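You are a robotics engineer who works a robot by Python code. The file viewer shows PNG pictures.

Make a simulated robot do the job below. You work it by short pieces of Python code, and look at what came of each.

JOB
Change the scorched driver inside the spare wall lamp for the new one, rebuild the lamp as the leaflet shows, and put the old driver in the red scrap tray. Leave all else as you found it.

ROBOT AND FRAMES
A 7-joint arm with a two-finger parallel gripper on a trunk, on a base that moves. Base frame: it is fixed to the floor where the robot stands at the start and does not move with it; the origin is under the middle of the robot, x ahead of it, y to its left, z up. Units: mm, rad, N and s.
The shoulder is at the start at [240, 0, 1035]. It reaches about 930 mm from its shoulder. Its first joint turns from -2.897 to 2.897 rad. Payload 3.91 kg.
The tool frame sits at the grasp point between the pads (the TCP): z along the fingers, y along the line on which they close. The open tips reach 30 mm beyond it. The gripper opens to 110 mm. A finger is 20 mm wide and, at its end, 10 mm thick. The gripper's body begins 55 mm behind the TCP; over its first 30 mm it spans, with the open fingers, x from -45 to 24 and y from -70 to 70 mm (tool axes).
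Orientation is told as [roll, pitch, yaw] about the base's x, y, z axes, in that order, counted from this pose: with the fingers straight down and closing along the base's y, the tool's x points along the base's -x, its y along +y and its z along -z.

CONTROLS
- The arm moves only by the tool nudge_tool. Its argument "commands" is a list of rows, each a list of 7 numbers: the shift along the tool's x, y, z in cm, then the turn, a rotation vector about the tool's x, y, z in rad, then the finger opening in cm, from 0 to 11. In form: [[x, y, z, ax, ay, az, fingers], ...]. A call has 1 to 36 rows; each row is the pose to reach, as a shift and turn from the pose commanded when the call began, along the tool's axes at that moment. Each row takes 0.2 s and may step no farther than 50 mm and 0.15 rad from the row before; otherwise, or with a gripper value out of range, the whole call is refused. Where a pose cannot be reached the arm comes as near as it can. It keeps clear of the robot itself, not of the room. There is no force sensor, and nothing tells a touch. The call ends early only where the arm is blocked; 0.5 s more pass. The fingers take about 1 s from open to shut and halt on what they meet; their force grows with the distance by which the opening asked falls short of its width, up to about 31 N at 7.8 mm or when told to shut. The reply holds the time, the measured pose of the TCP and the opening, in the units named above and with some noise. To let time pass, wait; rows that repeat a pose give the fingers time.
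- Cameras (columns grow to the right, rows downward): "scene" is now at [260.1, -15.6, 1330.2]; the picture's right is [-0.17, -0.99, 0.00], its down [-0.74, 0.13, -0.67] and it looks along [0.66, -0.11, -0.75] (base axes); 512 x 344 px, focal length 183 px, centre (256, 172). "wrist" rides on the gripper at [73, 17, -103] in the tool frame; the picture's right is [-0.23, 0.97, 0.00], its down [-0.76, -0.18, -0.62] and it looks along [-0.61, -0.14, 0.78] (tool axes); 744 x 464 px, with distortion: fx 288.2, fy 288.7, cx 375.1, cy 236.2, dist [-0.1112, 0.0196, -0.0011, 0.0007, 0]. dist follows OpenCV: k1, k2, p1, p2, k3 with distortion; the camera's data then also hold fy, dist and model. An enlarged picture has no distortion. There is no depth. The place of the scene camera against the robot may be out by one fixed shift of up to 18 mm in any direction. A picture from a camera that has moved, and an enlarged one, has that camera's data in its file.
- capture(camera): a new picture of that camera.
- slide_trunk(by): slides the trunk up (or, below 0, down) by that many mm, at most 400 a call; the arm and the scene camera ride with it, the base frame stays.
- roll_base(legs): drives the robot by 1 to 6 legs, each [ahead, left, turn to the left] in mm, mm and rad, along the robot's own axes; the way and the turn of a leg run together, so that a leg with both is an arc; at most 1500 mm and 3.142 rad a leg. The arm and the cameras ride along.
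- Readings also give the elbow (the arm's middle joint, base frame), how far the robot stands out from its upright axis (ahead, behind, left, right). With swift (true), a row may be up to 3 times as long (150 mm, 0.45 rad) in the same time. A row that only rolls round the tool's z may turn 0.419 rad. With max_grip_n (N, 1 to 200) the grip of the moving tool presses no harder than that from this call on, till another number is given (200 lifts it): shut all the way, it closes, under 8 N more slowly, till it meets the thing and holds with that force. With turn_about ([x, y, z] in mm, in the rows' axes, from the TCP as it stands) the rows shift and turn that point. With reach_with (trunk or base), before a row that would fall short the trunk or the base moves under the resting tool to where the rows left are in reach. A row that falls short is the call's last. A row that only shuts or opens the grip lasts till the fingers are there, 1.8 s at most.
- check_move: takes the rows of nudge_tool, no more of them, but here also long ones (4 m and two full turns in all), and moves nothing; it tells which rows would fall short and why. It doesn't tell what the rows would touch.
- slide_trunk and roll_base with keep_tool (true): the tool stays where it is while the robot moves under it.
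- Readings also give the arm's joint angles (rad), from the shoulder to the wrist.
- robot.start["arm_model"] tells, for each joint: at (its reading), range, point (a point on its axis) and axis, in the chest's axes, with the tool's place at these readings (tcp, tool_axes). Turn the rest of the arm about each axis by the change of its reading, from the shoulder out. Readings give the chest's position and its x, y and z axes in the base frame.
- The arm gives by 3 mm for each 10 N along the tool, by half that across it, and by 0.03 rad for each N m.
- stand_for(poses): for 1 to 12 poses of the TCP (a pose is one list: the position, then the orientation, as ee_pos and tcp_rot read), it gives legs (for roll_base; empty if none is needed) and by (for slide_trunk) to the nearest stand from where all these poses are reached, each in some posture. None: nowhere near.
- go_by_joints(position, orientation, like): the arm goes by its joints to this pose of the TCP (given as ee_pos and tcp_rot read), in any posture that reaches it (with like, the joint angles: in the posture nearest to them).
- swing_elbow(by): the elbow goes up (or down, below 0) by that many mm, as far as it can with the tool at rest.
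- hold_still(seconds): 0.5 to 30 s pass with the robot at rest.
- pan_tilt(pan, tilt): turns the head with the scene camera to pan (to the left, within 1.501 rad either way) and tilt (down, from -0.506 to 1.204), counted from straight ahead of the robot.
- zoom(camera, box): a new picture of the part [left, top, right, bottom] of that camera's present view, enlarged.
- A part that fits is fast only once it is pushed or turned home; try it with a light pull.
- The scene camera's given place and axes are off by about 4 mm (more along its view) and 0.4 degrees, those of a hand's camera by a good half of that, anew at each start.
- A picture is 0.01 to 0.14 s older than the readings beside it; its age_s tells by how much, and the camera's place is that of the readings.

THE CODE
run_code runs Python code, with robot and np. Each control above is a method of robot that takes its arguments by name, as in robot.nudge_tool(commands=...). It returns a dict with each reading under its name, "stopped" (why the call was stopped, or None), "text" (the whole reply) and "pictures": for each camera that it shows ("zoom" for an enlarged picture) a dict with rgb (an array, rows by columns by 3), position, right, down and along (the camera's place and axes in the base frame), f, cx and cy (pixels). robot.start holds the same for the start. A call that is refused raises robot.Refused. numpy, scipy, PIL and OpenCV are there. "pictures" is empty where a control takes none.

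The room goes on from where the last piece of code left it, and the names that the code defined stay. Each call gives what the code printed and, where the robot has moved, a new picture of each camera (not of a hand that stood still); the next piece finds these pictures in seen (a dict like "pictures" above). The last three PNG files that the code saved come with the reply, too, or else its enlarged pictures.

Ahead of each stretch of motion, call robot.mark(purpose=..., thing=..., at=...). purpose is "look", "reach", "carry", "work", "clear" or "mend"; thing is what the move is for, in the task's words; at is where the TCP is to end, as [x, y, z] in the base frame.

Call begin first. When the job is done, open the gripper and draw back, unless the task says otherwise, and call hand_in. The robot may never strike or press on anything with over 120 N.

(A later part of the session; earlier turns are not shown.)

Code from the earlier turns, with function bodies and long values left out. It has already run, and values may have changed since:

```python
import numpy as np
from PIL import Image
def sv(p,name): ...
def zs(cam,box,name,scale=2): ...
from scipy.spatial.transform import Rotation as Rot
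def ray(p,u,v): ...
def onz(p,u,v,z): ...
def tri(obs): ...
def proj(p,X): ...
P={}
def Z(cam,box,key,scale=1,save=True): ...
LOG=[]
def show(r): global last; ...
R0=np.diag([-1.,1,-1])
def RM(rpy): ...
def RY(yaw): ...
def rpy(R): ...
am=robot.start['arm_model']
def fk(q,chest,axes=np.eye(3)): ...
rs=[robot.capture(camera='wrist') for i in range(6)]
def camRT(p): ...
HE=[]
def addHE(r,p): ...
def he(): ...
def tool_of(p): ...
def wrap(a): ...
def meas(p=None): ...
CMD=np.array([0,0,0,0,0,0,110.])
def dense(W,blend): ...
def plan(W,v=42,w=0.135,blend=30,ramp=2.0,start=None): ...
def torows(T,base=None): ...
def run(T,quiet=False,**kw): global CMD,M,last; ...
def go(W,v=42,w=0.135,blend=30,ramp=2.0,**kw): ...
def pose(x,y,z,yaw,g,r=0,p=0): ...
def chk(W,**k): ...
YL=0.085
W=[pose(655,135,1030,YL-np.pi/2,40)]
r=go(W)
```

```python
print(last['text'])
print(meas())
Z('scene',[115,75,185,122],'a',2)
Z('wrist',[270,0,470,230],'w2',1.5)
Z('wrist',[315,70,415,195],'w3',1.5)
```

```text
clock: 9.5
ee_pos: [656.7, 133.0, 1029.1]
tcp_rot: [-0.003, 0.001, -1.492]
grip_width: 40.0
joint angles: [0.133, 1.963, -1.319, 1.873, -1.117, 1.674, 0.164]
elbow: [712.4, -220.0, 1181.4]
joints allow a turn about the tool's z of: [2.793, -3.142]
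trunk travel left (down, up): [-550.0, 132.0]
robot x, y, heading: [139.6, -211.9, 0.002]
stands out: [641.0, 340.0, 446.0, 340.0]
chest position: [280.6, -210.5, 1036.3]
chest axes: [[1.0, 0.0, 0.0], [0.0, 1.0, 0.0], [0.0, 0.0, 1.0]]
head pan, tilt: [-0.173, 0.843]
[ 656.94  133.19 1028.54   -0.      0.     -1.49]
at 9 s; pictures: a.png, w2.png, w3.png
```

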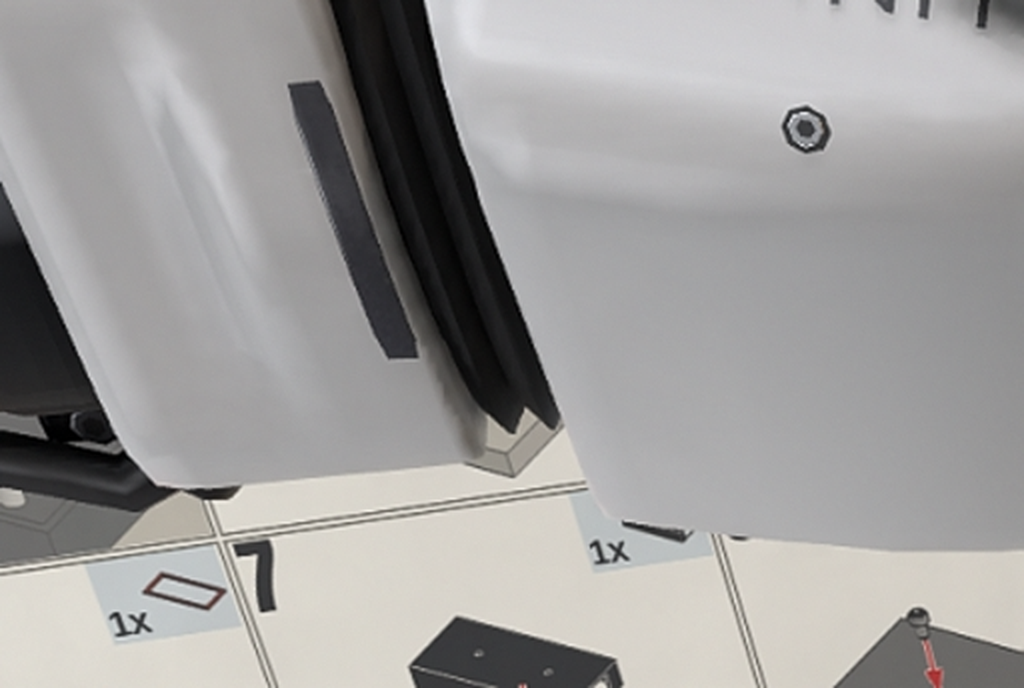

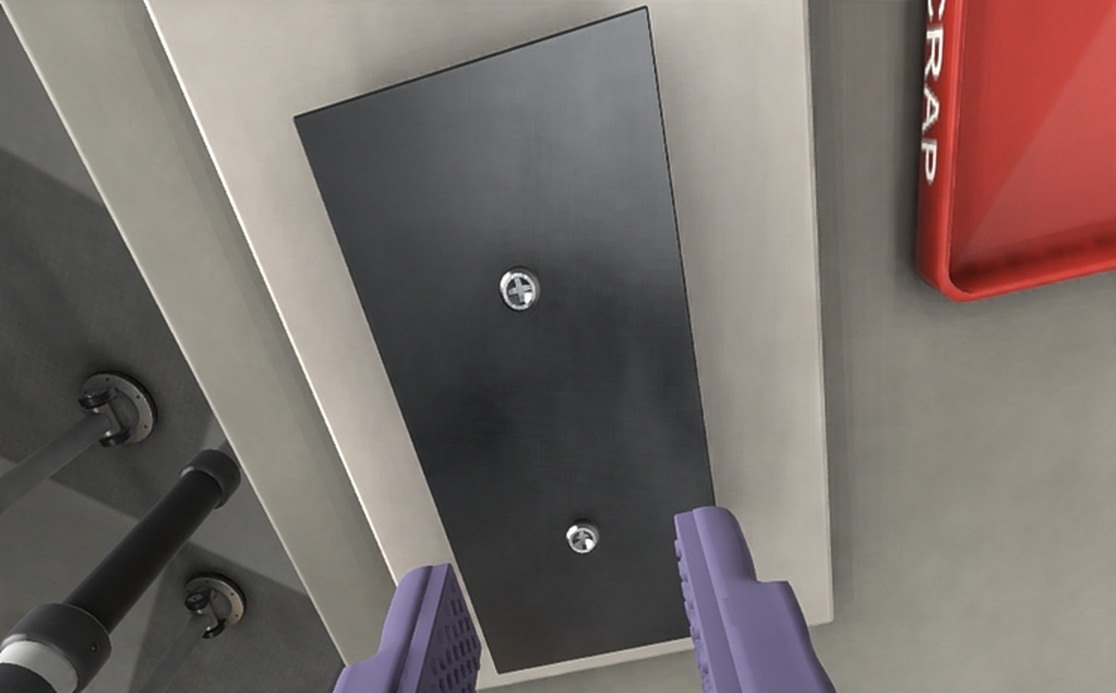

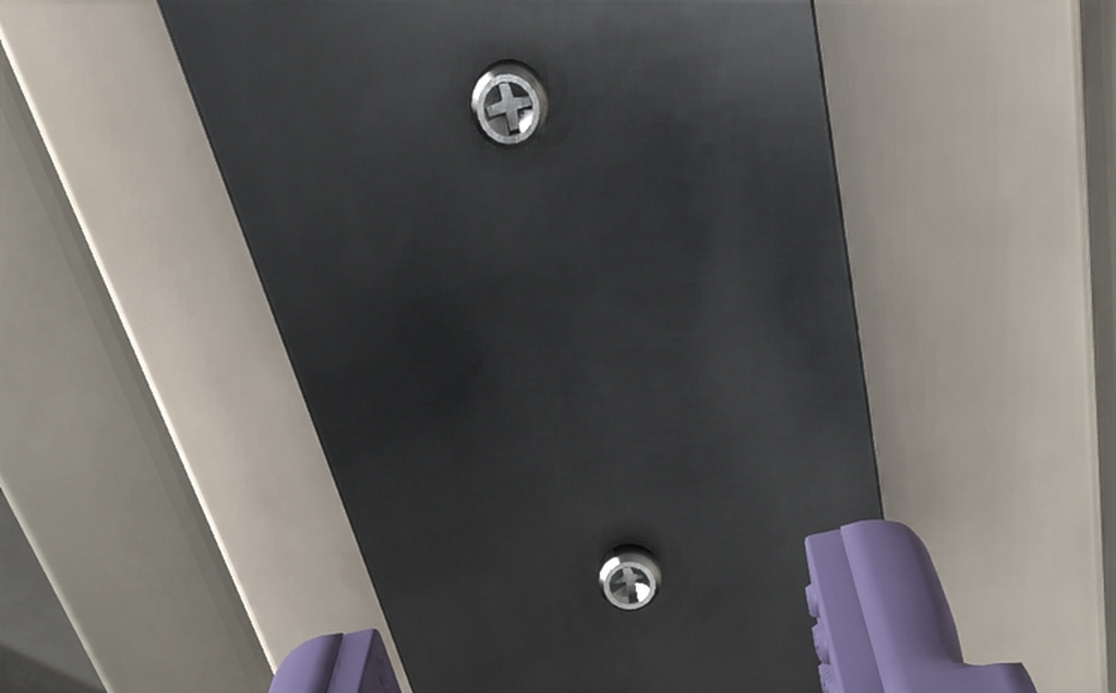

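```python
w2,w3=P['w2'],P['w3']
def O(k,u,v,s): return (P[k],u/s,v/s)
for k,o in {'scrL':[O('w0',623,403,1.5),O('w3',508,109,1.5)],'scrR':[O('w0',468,446,1.5),O('w3',629,585,1.5)],
 'cNL':[O('w0',703,281,1.5),O('w2',294,118,1.5)],'cFL':[O('w0',749,445,1.5),O('w2',648,8,1.5)],'cNR':[O('w0',334,390,1.5),O('w2',498,674,1.5)]}.items():
    print(k,*tri(o))
print(he())
```

```text
scrL [650.28 171.62 938.07] [0.55, 0.55]
scrR [655.58 109.89 937.46] [0.88, 0.88]
cNL [611.25 208.39 933.49] [0.32, 0.32]
cFL [682.79 214.37 933.6 ] [0.23, 0.23]
cNR [623.    67.17 933.05] [0.59, 0.59]
(array([[-0.23, -0.76, -0.61],
       [ 0.97, -0.18, -0.14],
       [-0.  , -0.62,  0.78]]), array([  72.22,   16.75, -102.61]))
at 9 s; pictures: none, as the robot has not moved
```

```python
W=[pose(654.5,111,980,-4.05,22)]
chk(W)
robot.mark(purpose='reach',thing='right screw of the lamp',at=[655,110,964])
r=go(W,w=0.145,ramp=1.5)
Z('wrist',[300,110,450,230],'w4',1.5)
Z('wrist',[150,0,600,280],'w5',1.5)
```

```text
21 every row is in reach
t 14.3 at [654.76 108.54 979.35] rot [0.0002, -0.0007, -4.0475] err [ 0.26 -2.46 -0.65] [ 0.2 -0.7  2.5] grip 22.0 q [0.218, 1.977, -1.412, 2.004, -1.138, 1.536, 2.717]
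at 14 s; pictures: scene, wrist, w4.png, w5.png
```

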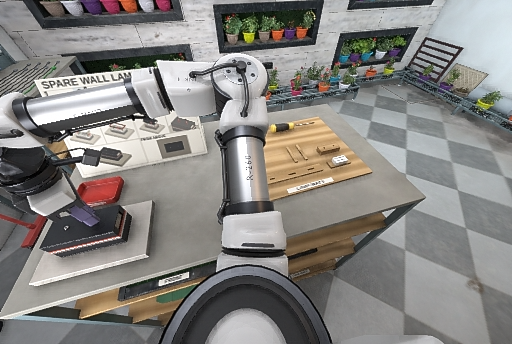

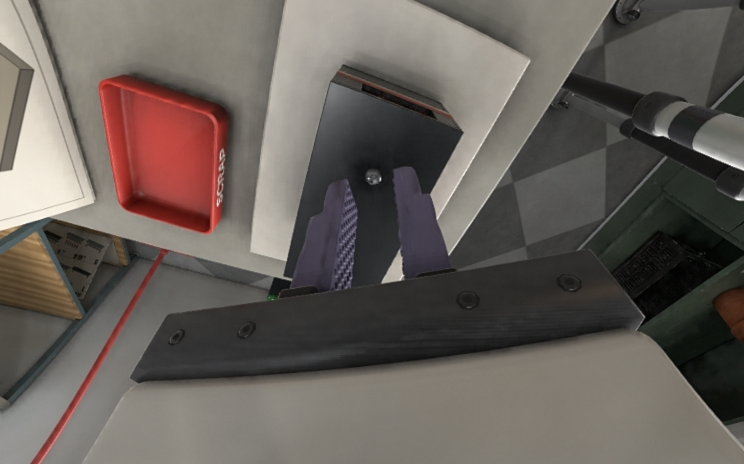

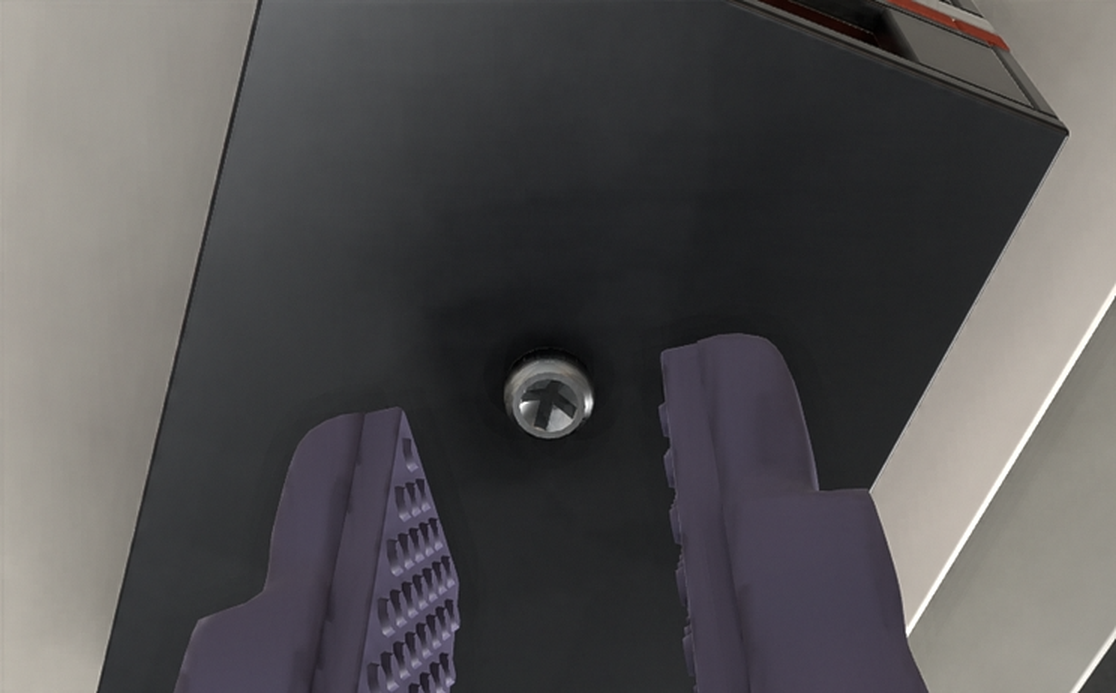

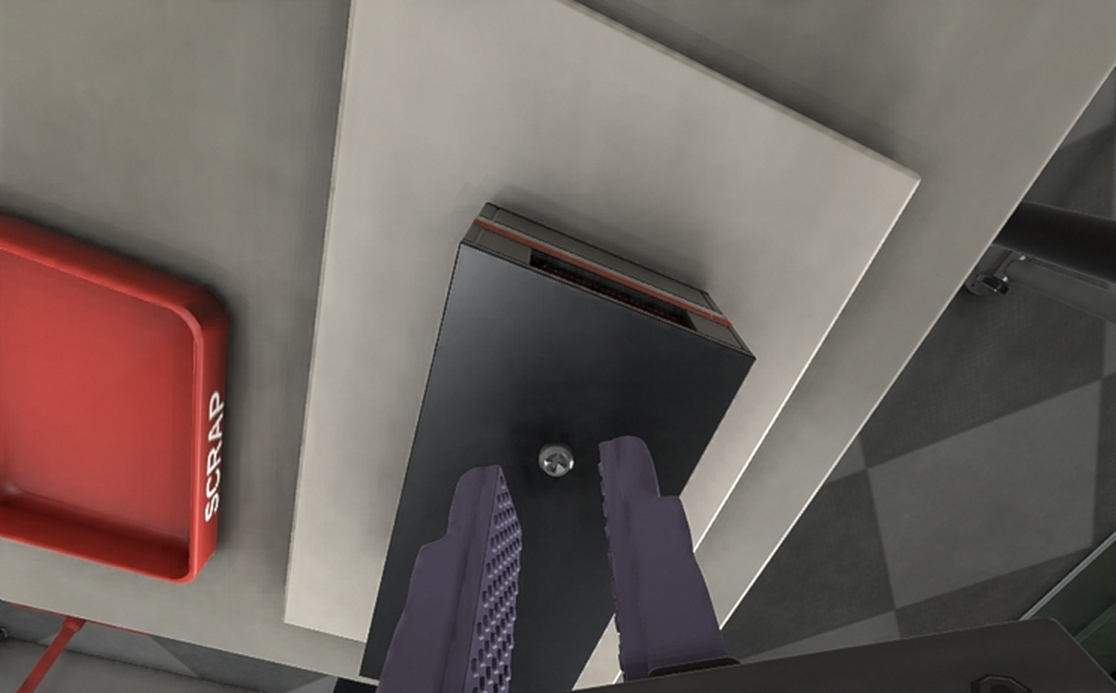

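```python
from scipy.optimize import least_squares
OBS={'scrR':[('w0',468,446),('w3',629,585),('w4',548,408)],
'scrL':[('w0',623,403),('w3',508,109)],
'cNL':[('w0',703,281),('w2',294,118)],'cFL':[('w0',749,445),('w2',648,8)],
'cNR':[('w0',334,390),('w2',498,674),('w5',755,359),('w4',1068,134)],'cFR':[('w0',413,534),('w5',461,243)],
'bNR':[('w0',208,256),('w5',920,180)],'bFL':[('w0',858,414),('w5',286,622)],'bFR':[('w0',378,543),('w2',833,622)]}
FOBS=[('w4',402,408,1,-1,22),('w4',459,585,-1,-1,22),('w4',662,352,1,1,22),('w0',206,388,1,-1,110.3),('w0',261,490,-1,-1,110.3),('w0',996,219,1,1,110.3),('w0',996,355,-1,1,110.3),('w3',377,629,1,-1,40),('w3',805,537,1,1,40)]
DL=np.zeros(6)
def cor(p,dl=None):
    dl=DL if dl is None else dl
    Rc,pc=camRT(p); R=Rc@Rot.from_rotvec(dl[3:]).as_matrix(); q=dict(p)
    q['position']=pc+Rc@dl[:3]; q['right'],q['down'],q['along']=R.T; return q
def px(u,s=1.5): return (u+.5)/s-.5
def BA(verbose=True):
    global DL,PT,FG
    names=list(OBS); X0=[tri([(P[k],px(u),px(v)) for k,u,v in OBS[n]])[0] for n in names]
    tp={k:tool_of(P[k]) for k in set(f[0] for f in FOBS)}
    def res(x):
        dl=x[:6]; a,b,zt=x[6:9]; r=list(dl[:3]/2.5)+list(dl[3:]/0.0045)+[(a-10)/.7,(b-.7)/1,(zt-30)/.5]
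        C={}
        for i,n in enumerate(names):
            X=x[9+3*i:12+3*i]
            for k,u,v in OBS[n]:
                if k not in C: C[k]=cor(P[k],dl)
                r+=list((proj(C[k],X)-[px(u),px(v)])/P[k]['f']/0.0012)
        for k,u,v,sx,sy,g in FOBS:
            if k not in C: C[k]=cor(P[k],dl)
            t,R=tp[k]; r+=list((proj(C[k],t+R@[sx*a,sy*(g/2+b),zt])-[px(u),px(v)])/P[k]['f']/0.002)
        return np.array(r)
    s=least_squares(res,np.r_[np.zeros(6),10,.7,30,np.ravel(X0)],x_scale=np.r_[1,1,1,.003,.003,.003,np.ones(3+3*len(names))],loss='soft_l1')
    DL=s.x[:6]; FG=s.x[6:9]; PT={n:s.x[9+3*i:12+3*i] for i,n in enumerate(names)}
    if verbose:
        print('dl',DL[:3],DL[3:]*1000,'finger',FG,'rms',np.sqrt(np.mean(s.fun**2)));print(s.fun)
        for n in names: print(n,PT[n])
BA()
print(meas(), he()[1])
```

```text
dl [0.37 0.31 1.37] [ 7.81  1.02 -3.87] finger [ 9.72  0.67 29.97] rms 0.6345271996159985
[ 0.15  0.12  0.55  1.74  0.23 -0.86 -0.4  -0.03 -0.06  0.86 -0.51 -1.59  1.   -1.12 -0.26  0.45 -0.15  0.05  0.17  0.53 -0.07  0.03  0.17  0.38
 -0.04  0.01  0.1  -0.66 -0.69 -1.12  1.27 -0.11  0.15 -1.21 -0.24  0.15  0.09  0.05 -0.02  0.13 -0.01  0.04 -0.02 -0.33 -0.51 -0.29  0.13  0.07
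 -0.08  0.03  0.06  0.83 -0.52  0.67  0.01 -0.01  0.08 -0.31 -0.57  0.19  1.36  1.08  0.54  0.5  -2.11  0.74 -0.5   0.51  0.22]
scrR [655.25 110.05 933.81]
scrL [650.14 171.92 933.45]
cNL [610.44 209.02 929.59]
cFL [683.21 215.36 927.78]
cNR [622.6   66.49 929.15]
cFR [694.77  73.06 929.74]
bNR [584.27  14.39 866.98]
bFL [719.45 266.66 865.77]
bFR [743.46  27.93 864.13]
[654.76 108.54 979.35   0.    -0.    -4.05] [  72.59   16.65 -102.19]
at 14 s; pictures: none, as the robot has not moved
```

```python
for h in HE: print(h[1])
Z('scene',[50,185,135,242],'s5',2)
Z('wrist',[320,55,475,150],'w6',1.5)
Z('wrist',[230,180,390,290],'w7',1.5)
```

```text
[  71.7    16.2  -103.67]
[  72.6    17.1  -102.07]
[  72.37   16.94 -102.08]
[  73.69   16.36 -100.95]
at 14 s; pictures: s5.png, w6.png, w7.png
```

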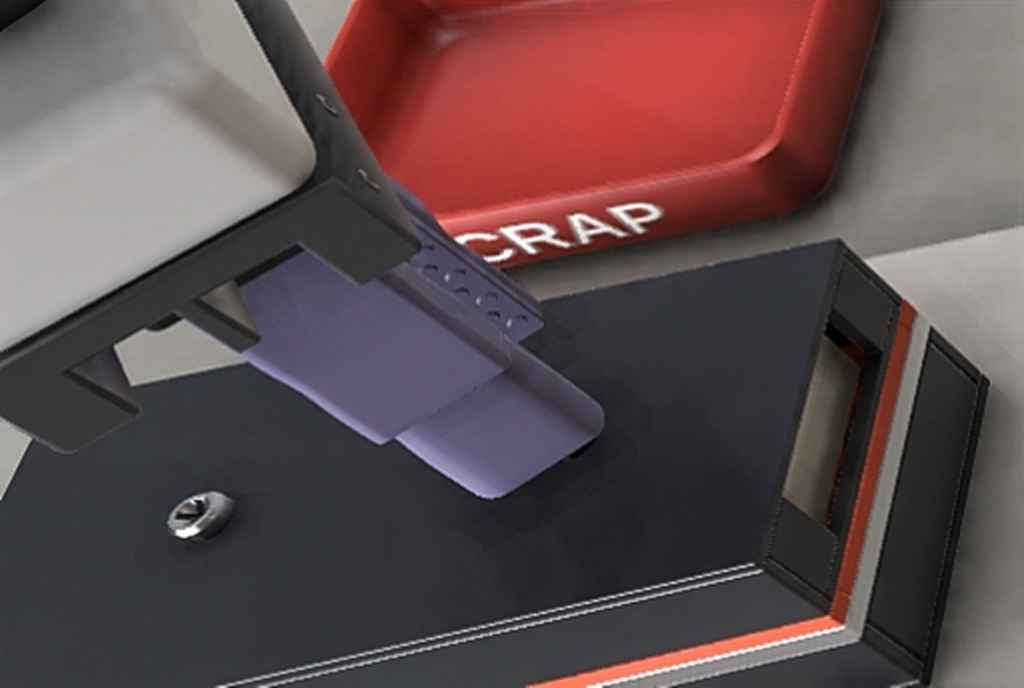

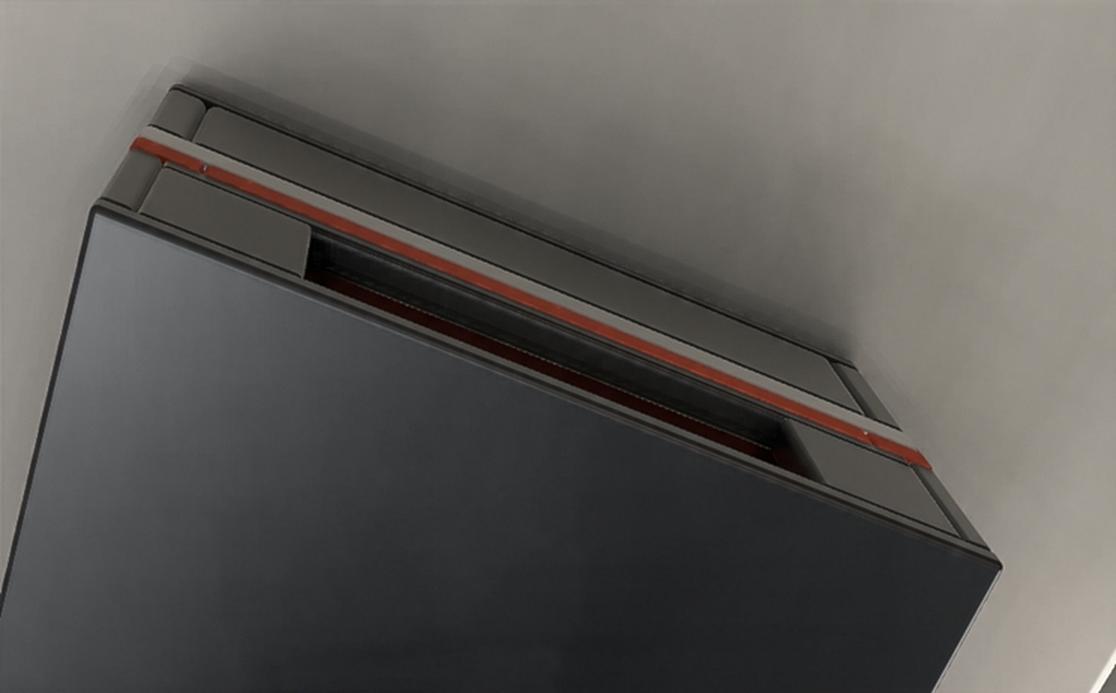

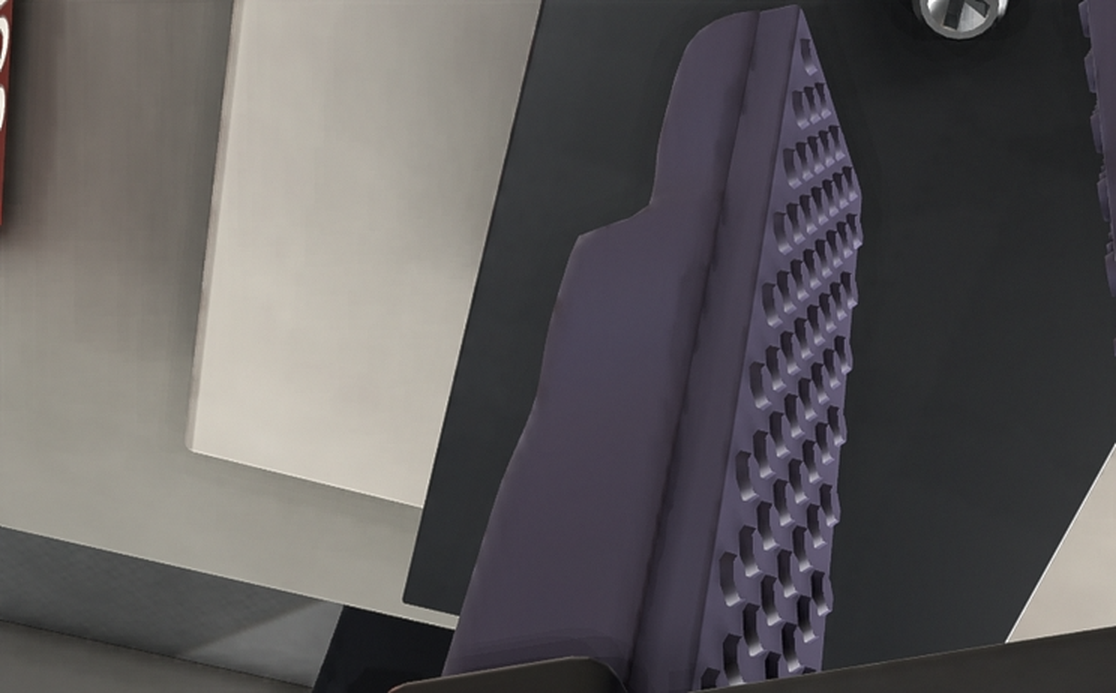

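```python
OBS['cFL'].append(('w7',403,603)); OBS['cFR'].append(('w6',92,207)); OBS['cNR'].append(('w6',1002,568)); OBS['bFL'].append(('w7',192,450))
OBS['scrR'].append(('w7',958,5)); OBS['scrR'].pop()
FOBS.append(('w7',799,5,1,-1,22))
SOBS={'scrL':[('s0',356,272),('s4',303,324),('s5',193,514)],'scrR':[('s0',557,234),('s4',565,266)],'cNL':[('s0',217,394),('s4',73,506)],'cNR':[('s0',695,299),('s4',707,359),('s5',758,563)],
'cFL':[('s0',236,226),('s4',203,245)],'cFR':[('s0',677,147),('s4',766,127),('s5',840,239)],'bNR':[('s0',892,490),('s4',989,551)],'bFL':[('s0',176,288)],'bFR':[('s0',826,168)]}
LEVEL=[['cNL','cFL','cNR','cFR'],['scrL','scrR'],['bNR','bFL','bFR']]
DS=np.zeros(6)
def cors(p,ds=None):
    ds=DS if ds is None else ds
    Rc,pc=camRT(p); R=Rc@Rot.from_rotvec(ds[3:]).as_matrix(); q=dict(p)
    q['position']=pc+ds[:3]; q['right'],q['down'],q['along']=R.T; return q
def BA(verbose=True,usescene=True,pn=0.05):
    global DL,PT,FG,DS
    names=list(OBS); X0=[tri([(P[k],px(u),px(v)) for k,u,v in OBS[n]]+[(P[k],px(u,2),px(v,2)) for k,u,v in SOBS.get(n,[])])[0] for n in names]
    tp={k:tool_of(P[k]) for k in set(f[0] for f in FOBS)}
    keys=sorted(set(o[0] for n in names for o in OBS[n])|set(tp)); grp={}; 
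    for k in keys: grp.setdefault(tuple(P[k]['position']),len(grp))
    N=15+3*len(names)
    def res(x):
        dl=x[:6]; a,b,zt=x[6:9]; ds=x[9:15]; r=list(dl[:3]/2.5)+list(dl[3:]/0.0045)+[(a-10)/.7,(b-.7)/1,(zt-30)/.5]+list(ds[:3]/10)+list(ds[3:]/.007)
        C={k:cor(P[k],dl) for k in keys}; C2={k:dict(C[k]) for k in keys}
        for k in keys: g=grp[tuple(P[k]['position'])]; C2[k]['position']=C[k]['position']+x[N+3*g:N+3*g+3]
        XX={n:x[15+3*i:18+3*i] for i,n in enumerate(names)}
        for n in names:
            for k,u,v in OBS[n]: r+=list((proj(C2[k],XX[n])-[px(u),px(v)])/P[k]['f']/0.0012)
        for k,u,v,sx,sy,g in FOBS:
            t,R=tp[k]; r+=list((proj(C[k],t+R@[sx*a,sy*(g/2+b),zt])-[px(u),px(v)])/P[k]['f']/0.002)
        for L in LEVEL:
            zz=np.array([XX[n][2] for n in L]); r+=list((zz-zz.mean())/.15)
        if usescene:
            for n in names:
                for k,u,v in SOBS.get(n,[]): r+=list((proj(cors(P[k],ds),XX[n])-[px(u,2),px(v,2)])/P[k]['f']/0.0015)
        return np.r_[r,x[N:]/pn]
    x0=np.r_[np.zeros(6),10,.7,30,np.zeros(6),np.ravel(X0),np.zeros(3*len(grp))]; xs=np.ones(len(x0)); xs[3:6]=xs[12:15]=.003
    s=least_squares(res,x0,x_scale=xs,loss='soft_l1')
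    DL=s.x[:6]; FG=s.x[6:9]; DS=s.x[9:15]; PT={n:s.x[15+3*i:18+3*i] for i,n in enumerate(names)}
    if verbose:
        print('dl',DL[:3],DL[3:]*1000,'finger',FG,'ds',DS[:3],DS[3:]*1000,'cost',s.cost,'pose noise',s.x[N:]);
        if verbose>1: print(s.fun)
        print({n:PT[n].round(1).tolist() for n in names})
BA(usescene=False); BA(usescene=False,pn=.6); BA(pn=.6); BA(2)
```

```text
dl [0.31 0.13 1.22] [ 6.57  1.1  -3.74] finger [ 9.75  0.73 29.97] ds [-0.  0. -0.] [ 0. -0.  0.] cost 18.69171598658242 pose noise [-0.01  0.01 -0.01 -0.03 -0.03  0.01  0.04  0.01  0.  ]
{'scrR': [655.3, 110.0, 934.0], 'scrL': [650.1, 172.0, 934.0], 'cNL': [610.4, 209.0, 929.5], 'cFL': [682.8, 215.2, 929.4], 'cNR': [622.7, 66.4, 929.4], 'cFR': [695.0, 73.0, 929.5], 'bNR': [584.1, 14.4, 866.5], 'bFL': [719.7, 266.4, 866.4], 'bFR': [742.7, 29.0, 866.4]}
dl [ 0.51 -0.31  0.33] [ 2.87  0.56 -2.01] finger [ 9.8   0.88 29.98] ds [-0. -0.  0.] [-0. -0. -0.] cost 9.1294978306205 pose noise [-0.36  0.13 -0.29 -0.15 -0.37  0.08  0.7   0.2   0.19]
{'scrR': [655.7, 109.9, 934.6], 'scrL': [650.3, 171.8, 934.6], 'cNL': [610.7, 208.9, 930.0], 'cFL': [683.1, 215.0, 930.0], 'cNR': [623.0, 66.3, 930.0], 'cFR': [695.6, 72.8, 930.0], 'bNR': [584.5, 14.5, 867.3], 'bFL': [720.5, 266.6, 867.3], 'bFR': [742.8, 28.4, 867.3]}
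dl [ 0.54 -0.59  0.51] [ 1.08  0.4  -2.  ] finger [ 9.78  0.83 29.96] ds [-4.06  3.95 -2.54] [-5.66 -0.36  5.12] cost 12.601100051746156 pose noise [-0.2   0.01 -0.68 -0.23 -0.47  0.12  0.58  0.42  0.41]
{'scrR': [655.7, 109.9, 935.3], 'scrL': [650.2, 171.6, 935.2], 'cNL': [610.8, 208.5, 930.8], 'cFL': [682.9, 214.6, 930.9], 'cNR': [623.2, 66.6, 930.8], 'cFR': [695.3, 73.0, 930.9], 'bNR': [584.9, 15.2, 868.6], 'bFL': [720.2, 266.0, 868.6], 'bFR': [742.3, 28.8, 868.6]}
dl [ 0.37 -0.05  1.62] [ 5.57  0.63 -3.59] finger [ 9.7   0.65 29.95] ds [-4.28  3.92 -3.58] [-5.95 -0.47  5.11] cost 24.00012856699825 pose noise [-0.01  0.01 -0.01 -0.02 -0.03  0.01  0.04  0.01  0.  ]
[ 0.15 -0.02  0.65  1.24  0.14 -0.8  -0.42 -0.05 -0.1  -0.43  0.39 -0.36 -0.85 -0.07  0.73  0.92 -1.09 -0.89  0.85 -0.88 -0.27  0.37 -0.62 -0.11
  0.27  0.15 -0.8   0.34  0.24  0.13  0.36 -1.08  0.26 -3.7   0.28 -0.49 -0.71 -0.23  1.38  0.47  0.31 -0.63 -0.09 -0.96 -0.17  0.52 -0.84 -0.63
 -0.97  0.53  0.43  1.   -0.82 -0.15 -0.05 -0.93 -0.03 -1.44  0.27  0.43  0.66  0.78  0.02 -0.2   0.7   0.95 -0.52  0.84 -0.02  0.16  0.05 -0.45
 -0.5   0.14  1.38  1.71  0.39  1.07 -2.24  0.8  -0.48  0.77  0.17  1.25 -0.19  0.   -0.29  0.09  0.2  -0.11  0.11  0.3  -0.15 -0.15 -0.32  0.29
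  0.26 -0.16 -0.37  0.02  0.31 -0.71 -0.44 -0.63 -0.65  0.1  -0.46 -0.31  0.02 -0.12  0.08 -0.14  0.43  0.53  0.25  0.18 -0.29  0.28 -0.35 -0.11
  0.12  0.33 -0.28  0.2   0.47 -0.09  1.53  0.29  0.82  0.85 -0.52 -0.55 -0.24  0.26 -0.23 -0.46 -0.59  0.15  0.86  0.26  0.07]
{'scrR': [655.3, 110.0, 934.1], 'scrL': [650.1, 171.7, 934.1], 'cNL': [610.6, 208.7, 929.7], 'cFL': [682.7, 214.9, 929.7], 'cNR': [622.8, 66.6, 929.7], 'cFR': [694.9, 73.1, 929.8], 'bNR': [584.5, 14.9, 867.2], 'bFL': [719.6, 265.8, 867.2], 'bFR': [742.3, 29.2, 867.2]}
at 14 s; pictures: none, as the robot has not moved
```

```python
BA(False,pn=.6)
def meas(p=None,r=None):
    if p is None: p=robot.capture(camera='wrist')['pictures']['wrist']
    t,R=tool_of(p); e=rpy(R); e[2]=CMD[5]+wrap(e[2]-CMD[5]); t=(t+np.array(last['ee_pos']))/2; return np.r_[t,e]
def wpt(k,u,v,z,s=1.5):
    """world point on level z, with the camera placed by the averaged pose reading"""
    p=cor(P[k]); p['position']=p['position']+P[k].get('shift',0); return onz(p,px(u,s),px(v,s),z)
_Z=Z
def Z(cam,box,key,scale=None,save=True):
    p=_Z(cam,box,key,scale or (1.5 if cam=='wrist' else 2),save)
    if cam=='wrist': p['shift']=meas(p)[:3]-tool_of(p)[0]; p['M']=meas(p); p['CMD']=CMD.copy()
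    return p
M=meas(); P['w4']['shift']=M[:3]-tool_of(P['w4'])[0]
s=wpt('w4',548,408,935.2); print(M,s)
tgt=CMD.copy(); tgt[:2]+=s[:2]-M[:2]; tgt[2]+=961.5-M[2]; tgt[6]=16; print(tgt)
robot.mark(purpose='reach',thing='right screw of the lamp',at=[655.7,109.9,961.5])
go([tgt],v=12)
Z('wrist',[310,140,435,218],'w8')
```

```text
[654.33 108.97 980.03   0.    -0.    -4.05] [654.61 110.11 935.2 ]
[654.79 112.14 961.47   0.     0.    -4.05  16.  ]
t 15.5 at [654.87 112.14 961.56] rot [-0.0003, -0.0009, -4.0498] err [ 0.09 -0.    0.09] [-0.3 -0.9  0.2] grip 15.9 q [0.209, 1.96, -1.449, 2.019, -1.168, 1.506, 2.728]
at 16 s; pictures: scene, wrist, w8.png
```

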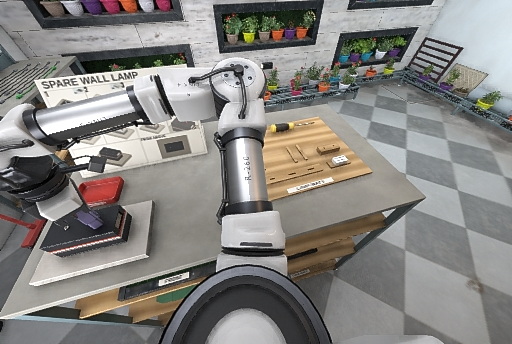

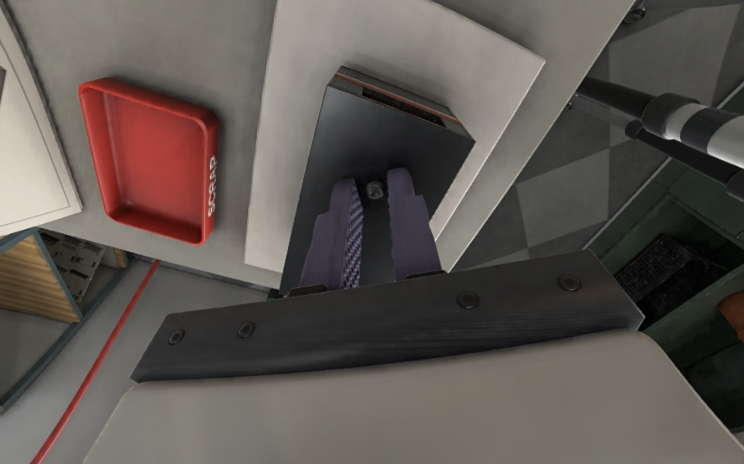

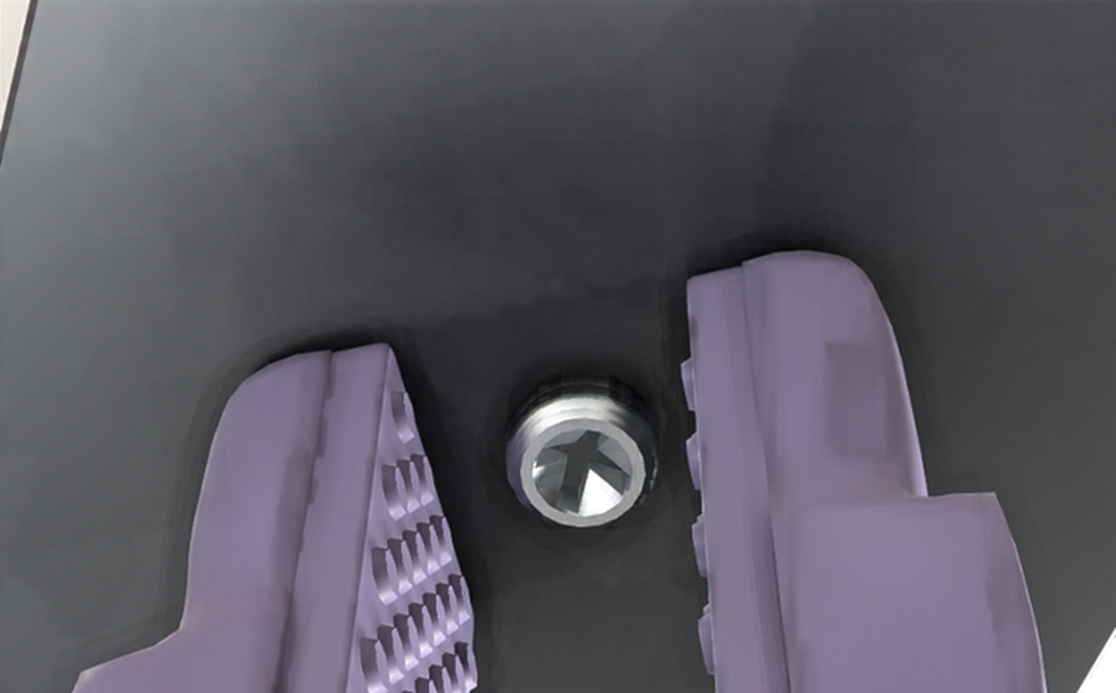

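```python
def intool(k,u,v,zt,s=1.5):
    p=cor(P[k]); t,R=tool_of(P[k]); o,d=ray(p,px(u,s),px(v,s)); o=R.T@(o-t); d=R.T@d
    return o+d*(zt-o[2])/d[2]
for zt in(25.5,26.3,27): print(intool('w8',582,473,zt),intool('w8',521,473,zt),intool('w8',644,473,zt))
print(intool('w8',506,450,29),intool('w8',659,450,29))
print(intool('w8',388,344,30),intool('w8',687,279,30))
print(wpt('w8',582,473,935.2), last['ee_pos'],tool_of(P['w8'])[0],tool_of(P['w8'])[0]-M[:3])
```

```text
[ 1.7   0.73 25.5 ] [ 2.49 -2.7  25.5 ] [ 0.9   4.22 25.5 ]
[ 1.26  0.63 26.3 ] [ 2.05 -2.82 26.3 ] [ 0.45  4.14 26.3 ]
[ 0.86  0.54 27.  ] [ 1.66 -2.93 27.  ] [ 0.05  4.07 27.  ]
[ 2.25 -3.74 29.  ] [ 0.23  5.05 29.  ]
[ 9.96 -8.84 30.  ] [10.06  8.76 30.  ]
[655.13 110.82 935.2 ] [654.6, 112.6, 961.5] [655.14 111.68 961.62] [ 0.27 -0.46  0.06]
at 16 s; pictures: none, as the robot has not moved
```

```python
def grip(g,**kw):
    t=CMD.copy(); t[6]=g; return run([t],**kw)
def turn(dyaw,dz=0,g=None,step=0.40,**kw):
    n=int(np.ceil(abs(dyaw)/step))+1
    k=np.arange(n)+.5; vel=np.minimum(1,np.minimum(k,n-k)); s=np.cumsum(vel)/vel.sum()
    T=np.tile(CMD,(n,1)); T[:,5]+=s*dyaw; T[:,2]+=s*dz
    if g is not None: T[:,6]=g
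    return run(T,**kw)
t=CMD.copy(); t[:2]+=[0.3,-1.3]; t[2]-=0.3; t2=t.copy(); t2[6]=0
robot.mark(purpose='work',thing='right screw of the lamp',at=t[:3].tolist())
run([t,t2])
Z('wrist',[310,140,435,218],'a')
turn(0.8)
Z('wrist',[310,140,435,218],'b')
```

```text
t 16.4 at [655.04 110.21 961.64] rot [0.0007, -0.0023, -4.0502] err [-0.04 -0.64  0.47] [ 0.7 -2.3 -0.2] grip 8.1 q [0.213, 1.96, -1.449, 2.021, -1.168, 1.508, 2.726]
t 17.4 at [655.26 110.56 961.16] rot [-0.0006, -0.002, -3.2531] err [ 0.18 -0.29 -0.02] [-0.6 -2.  -3.1] grip 8.1 q [0.197, 1.859, -1.386, 2.019, -1.23, 1.606, 1.967]
at 17 s; pictures: scene, wrist, a.png, b.png
```

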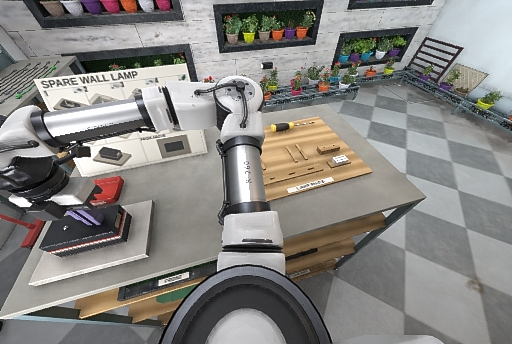

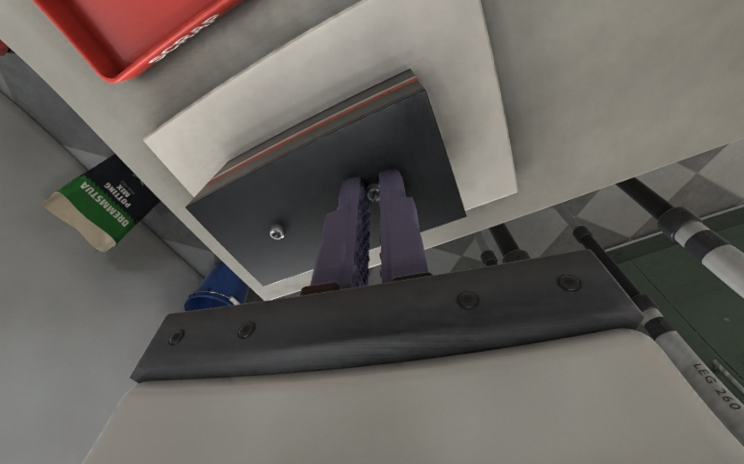

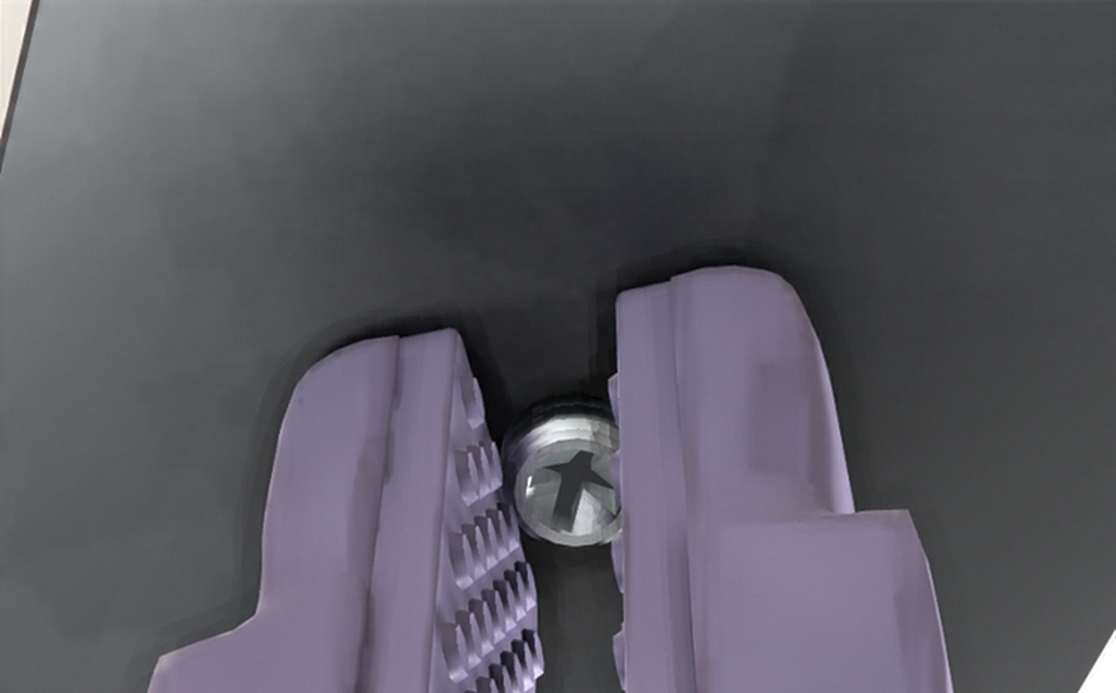

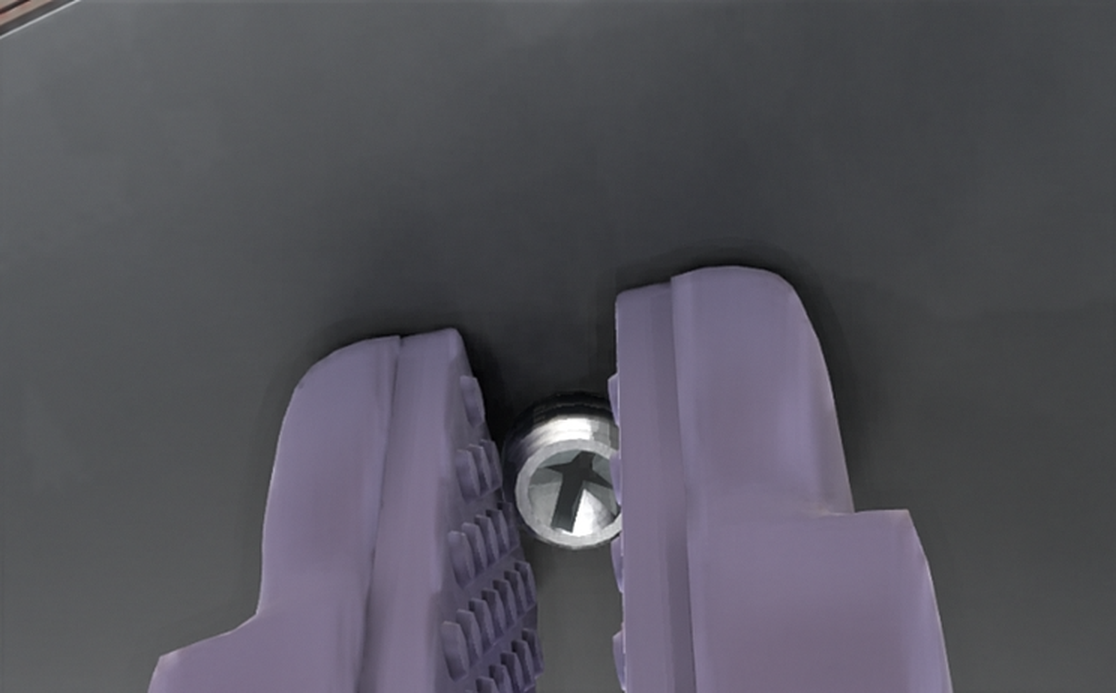

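```python
print(last["joints allow a turn about the tool's z of"])
turn(4.65,dz=1.0)
Z('wrist',[310,140,435,218],'b')
Z('scene',[50,185,135,242],'a')
```

```text
[1.047, -5.061]
t 20.4 at [655.69 110.41 962.32] rot [0.0062, -0.0017, 1.402] err [ 0.6  -0.43  0.15] [ 6.2 -1.7  2. ] grip 7.6 q [0.171, 1.731, -1.316, 2.021, -1.307, 1.723, -2.651]
at 20 s; pictures: scene, wrist, b.png, a.png
```

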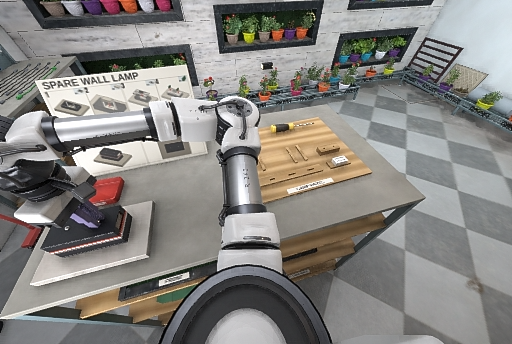

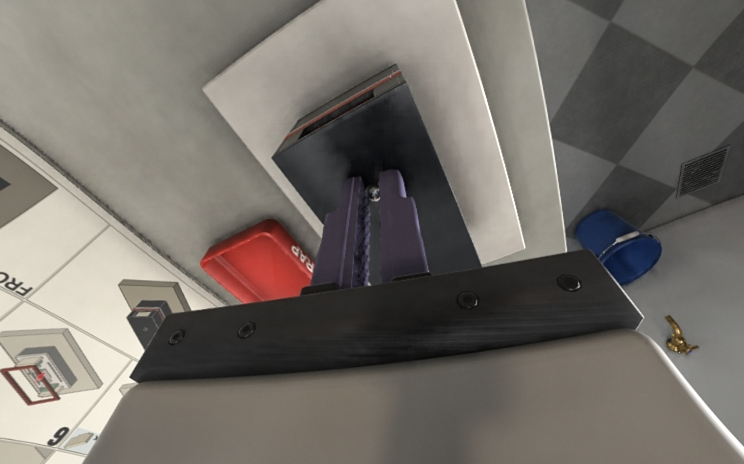

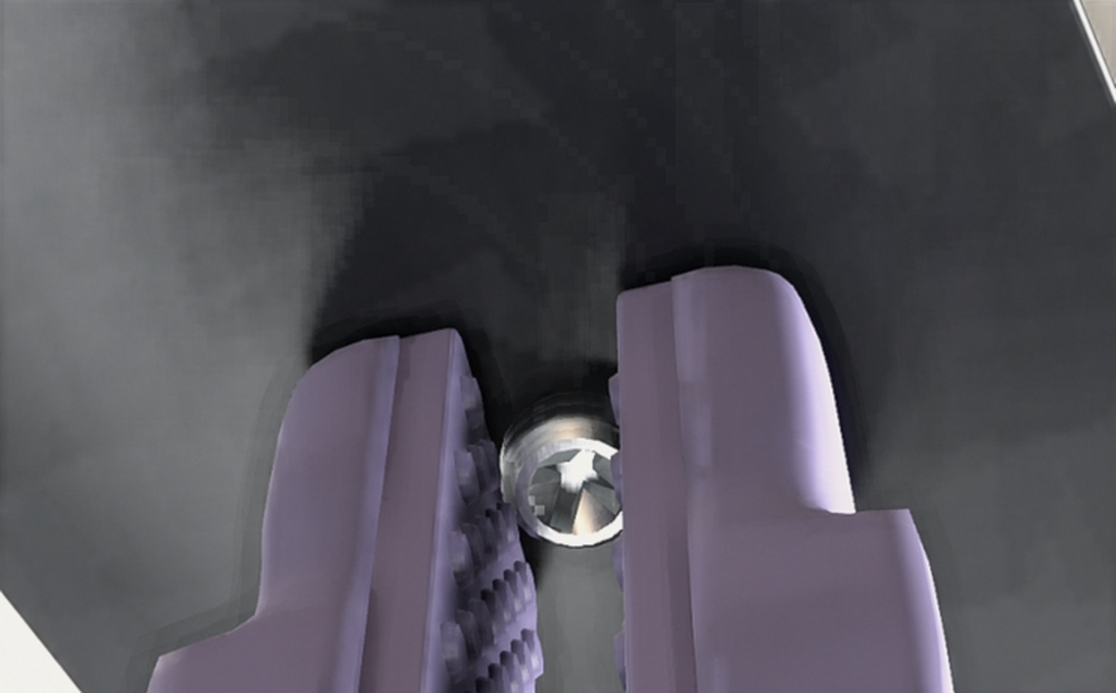

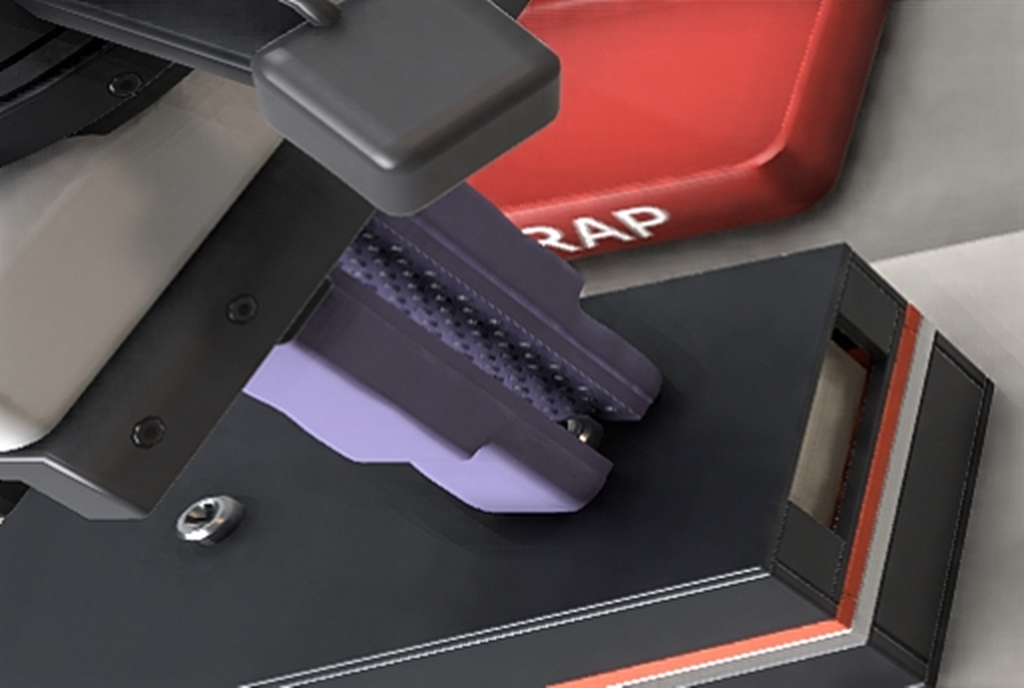

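```python
Z('wrist',[190,0,560,230],'p0',save=False)
t=CMD.copy(); t[2]+=2.5; run([t])
Z('wrist',[190,0,560,230],'p1',save=False)
a=P['p0']['rgb'];b=P['p1']['rgb']
Image.fromarray(np.stack([a[...,1],b[...,1],b[...,1]],-1)).resize((1116,693)).save('a.png')
Z('wrist',[310,140,435,218],'b')
```

```text
t 20.7 at [655.59 110.35 962.38] rot [0.0023, -0.0006, 1.4088] err [ 0.5  -0.5  -2.29] [ 2.3 -0.6  8.8] grip 7.8 q [0.169, 1.733, -1.316, 2.023, -1.309, 1.723, -2.656]
at 21 s; pictures: scene, wrist, a.png, b.png
```

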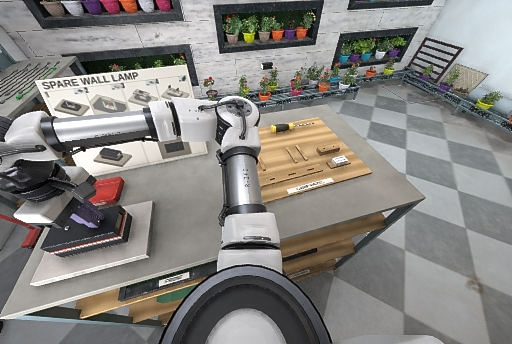

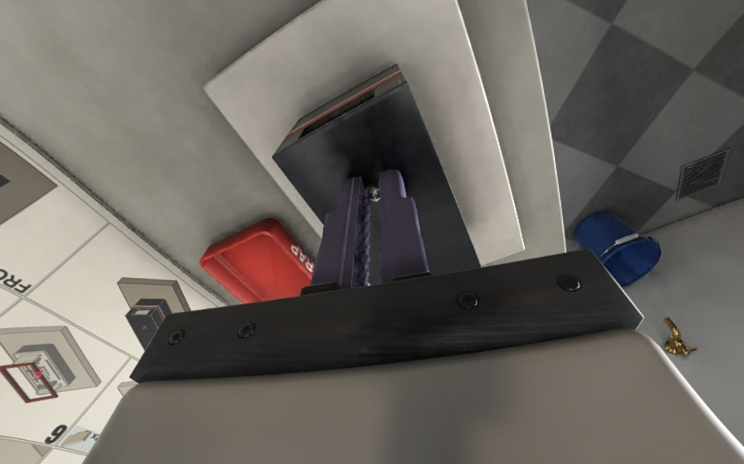

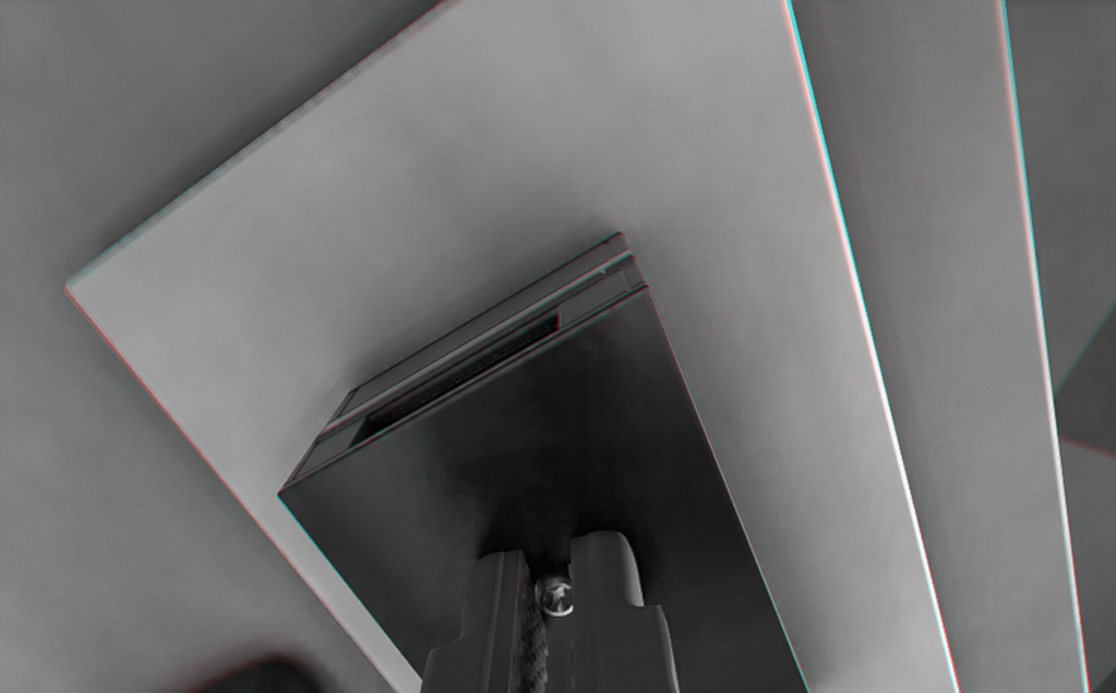

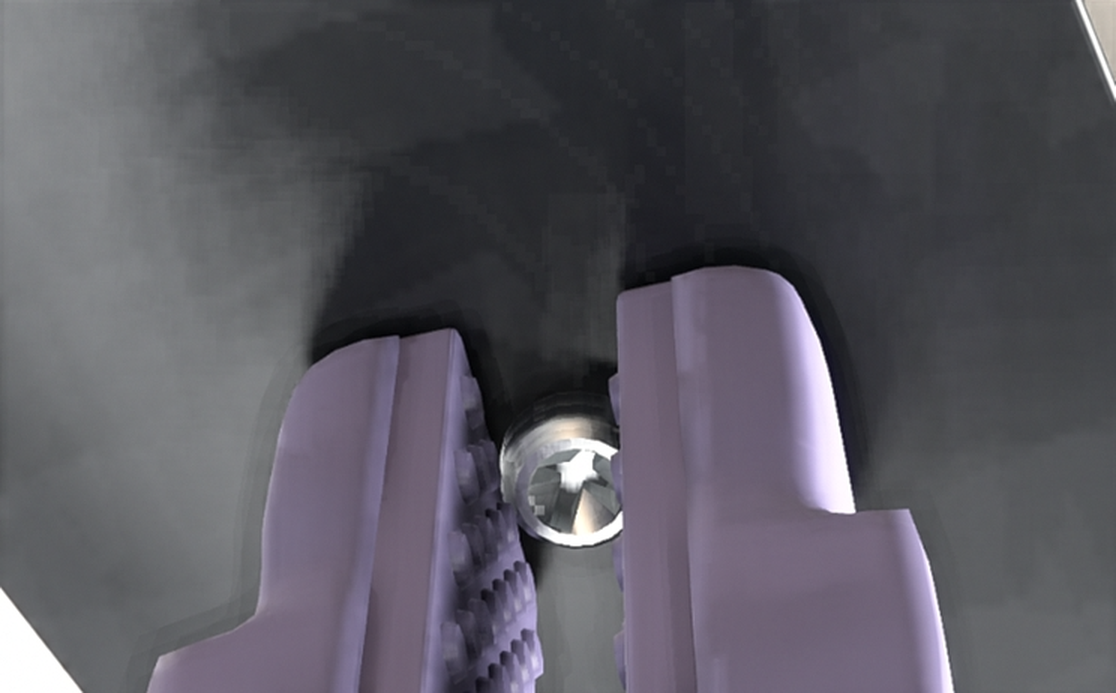

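```python
def rollrows(start,dyaw,dz=0,step=0.40):
    n=int(np.ceil(abs(dyaw)/step))+1
    k=np.arange(n)+.5; vel=np.minimum(1,np.minimum(k,n-k)); s=np.cumsum(vel)/vel.sum()
    T=np.tile(start,(n,1)); T[:,5]+=s*dyaw; T[:,2]+=s*dz; return list(T)
def stroke(zgrip,yaw0,yaw1,dz,relax=None,xy=None):
    a=CMD.copy(); T=[]
    if relax is not None: a[2]=relax; T.append(a.copy())
    a[6]=16; T.append(a.copy())
    if xy is not None: a[:2]=xy
    T+=rollrows(a,yaw0-a[5],zgrip-a[2]); b=T[-1].copy(); T.append(b.copy()); b[6]=0; T.append(b.copy())
    T+=rollrows(b,yaw1-yaw0,dz)
    return run(T)
print(CMD)
robot.mark(purpose='work',thing='right screw of the lamp',at=[655.3,110.6,965])
stroke(961.8,-4.2,1.45,3.2,relax=962.3,xy=[655.3,110.6])
Z('wrist',[310,140,435,218],'b')
```

```text
[655.09 110.84 964.67   0.     0.     1.4    0.  ]
t 29.1 at [654.87 109.04 962.57] rot [0.002, 0.0025, 1.4499] err [-0.43 -1.56 -2.43] [ 2.   2.5 -0.1] grip 7.8 q [0.161, 1.707, -1.295, 2.021, -1.323, 1.758, -2.69]
at 29 s; pictures: scene, wrist, b.png
```

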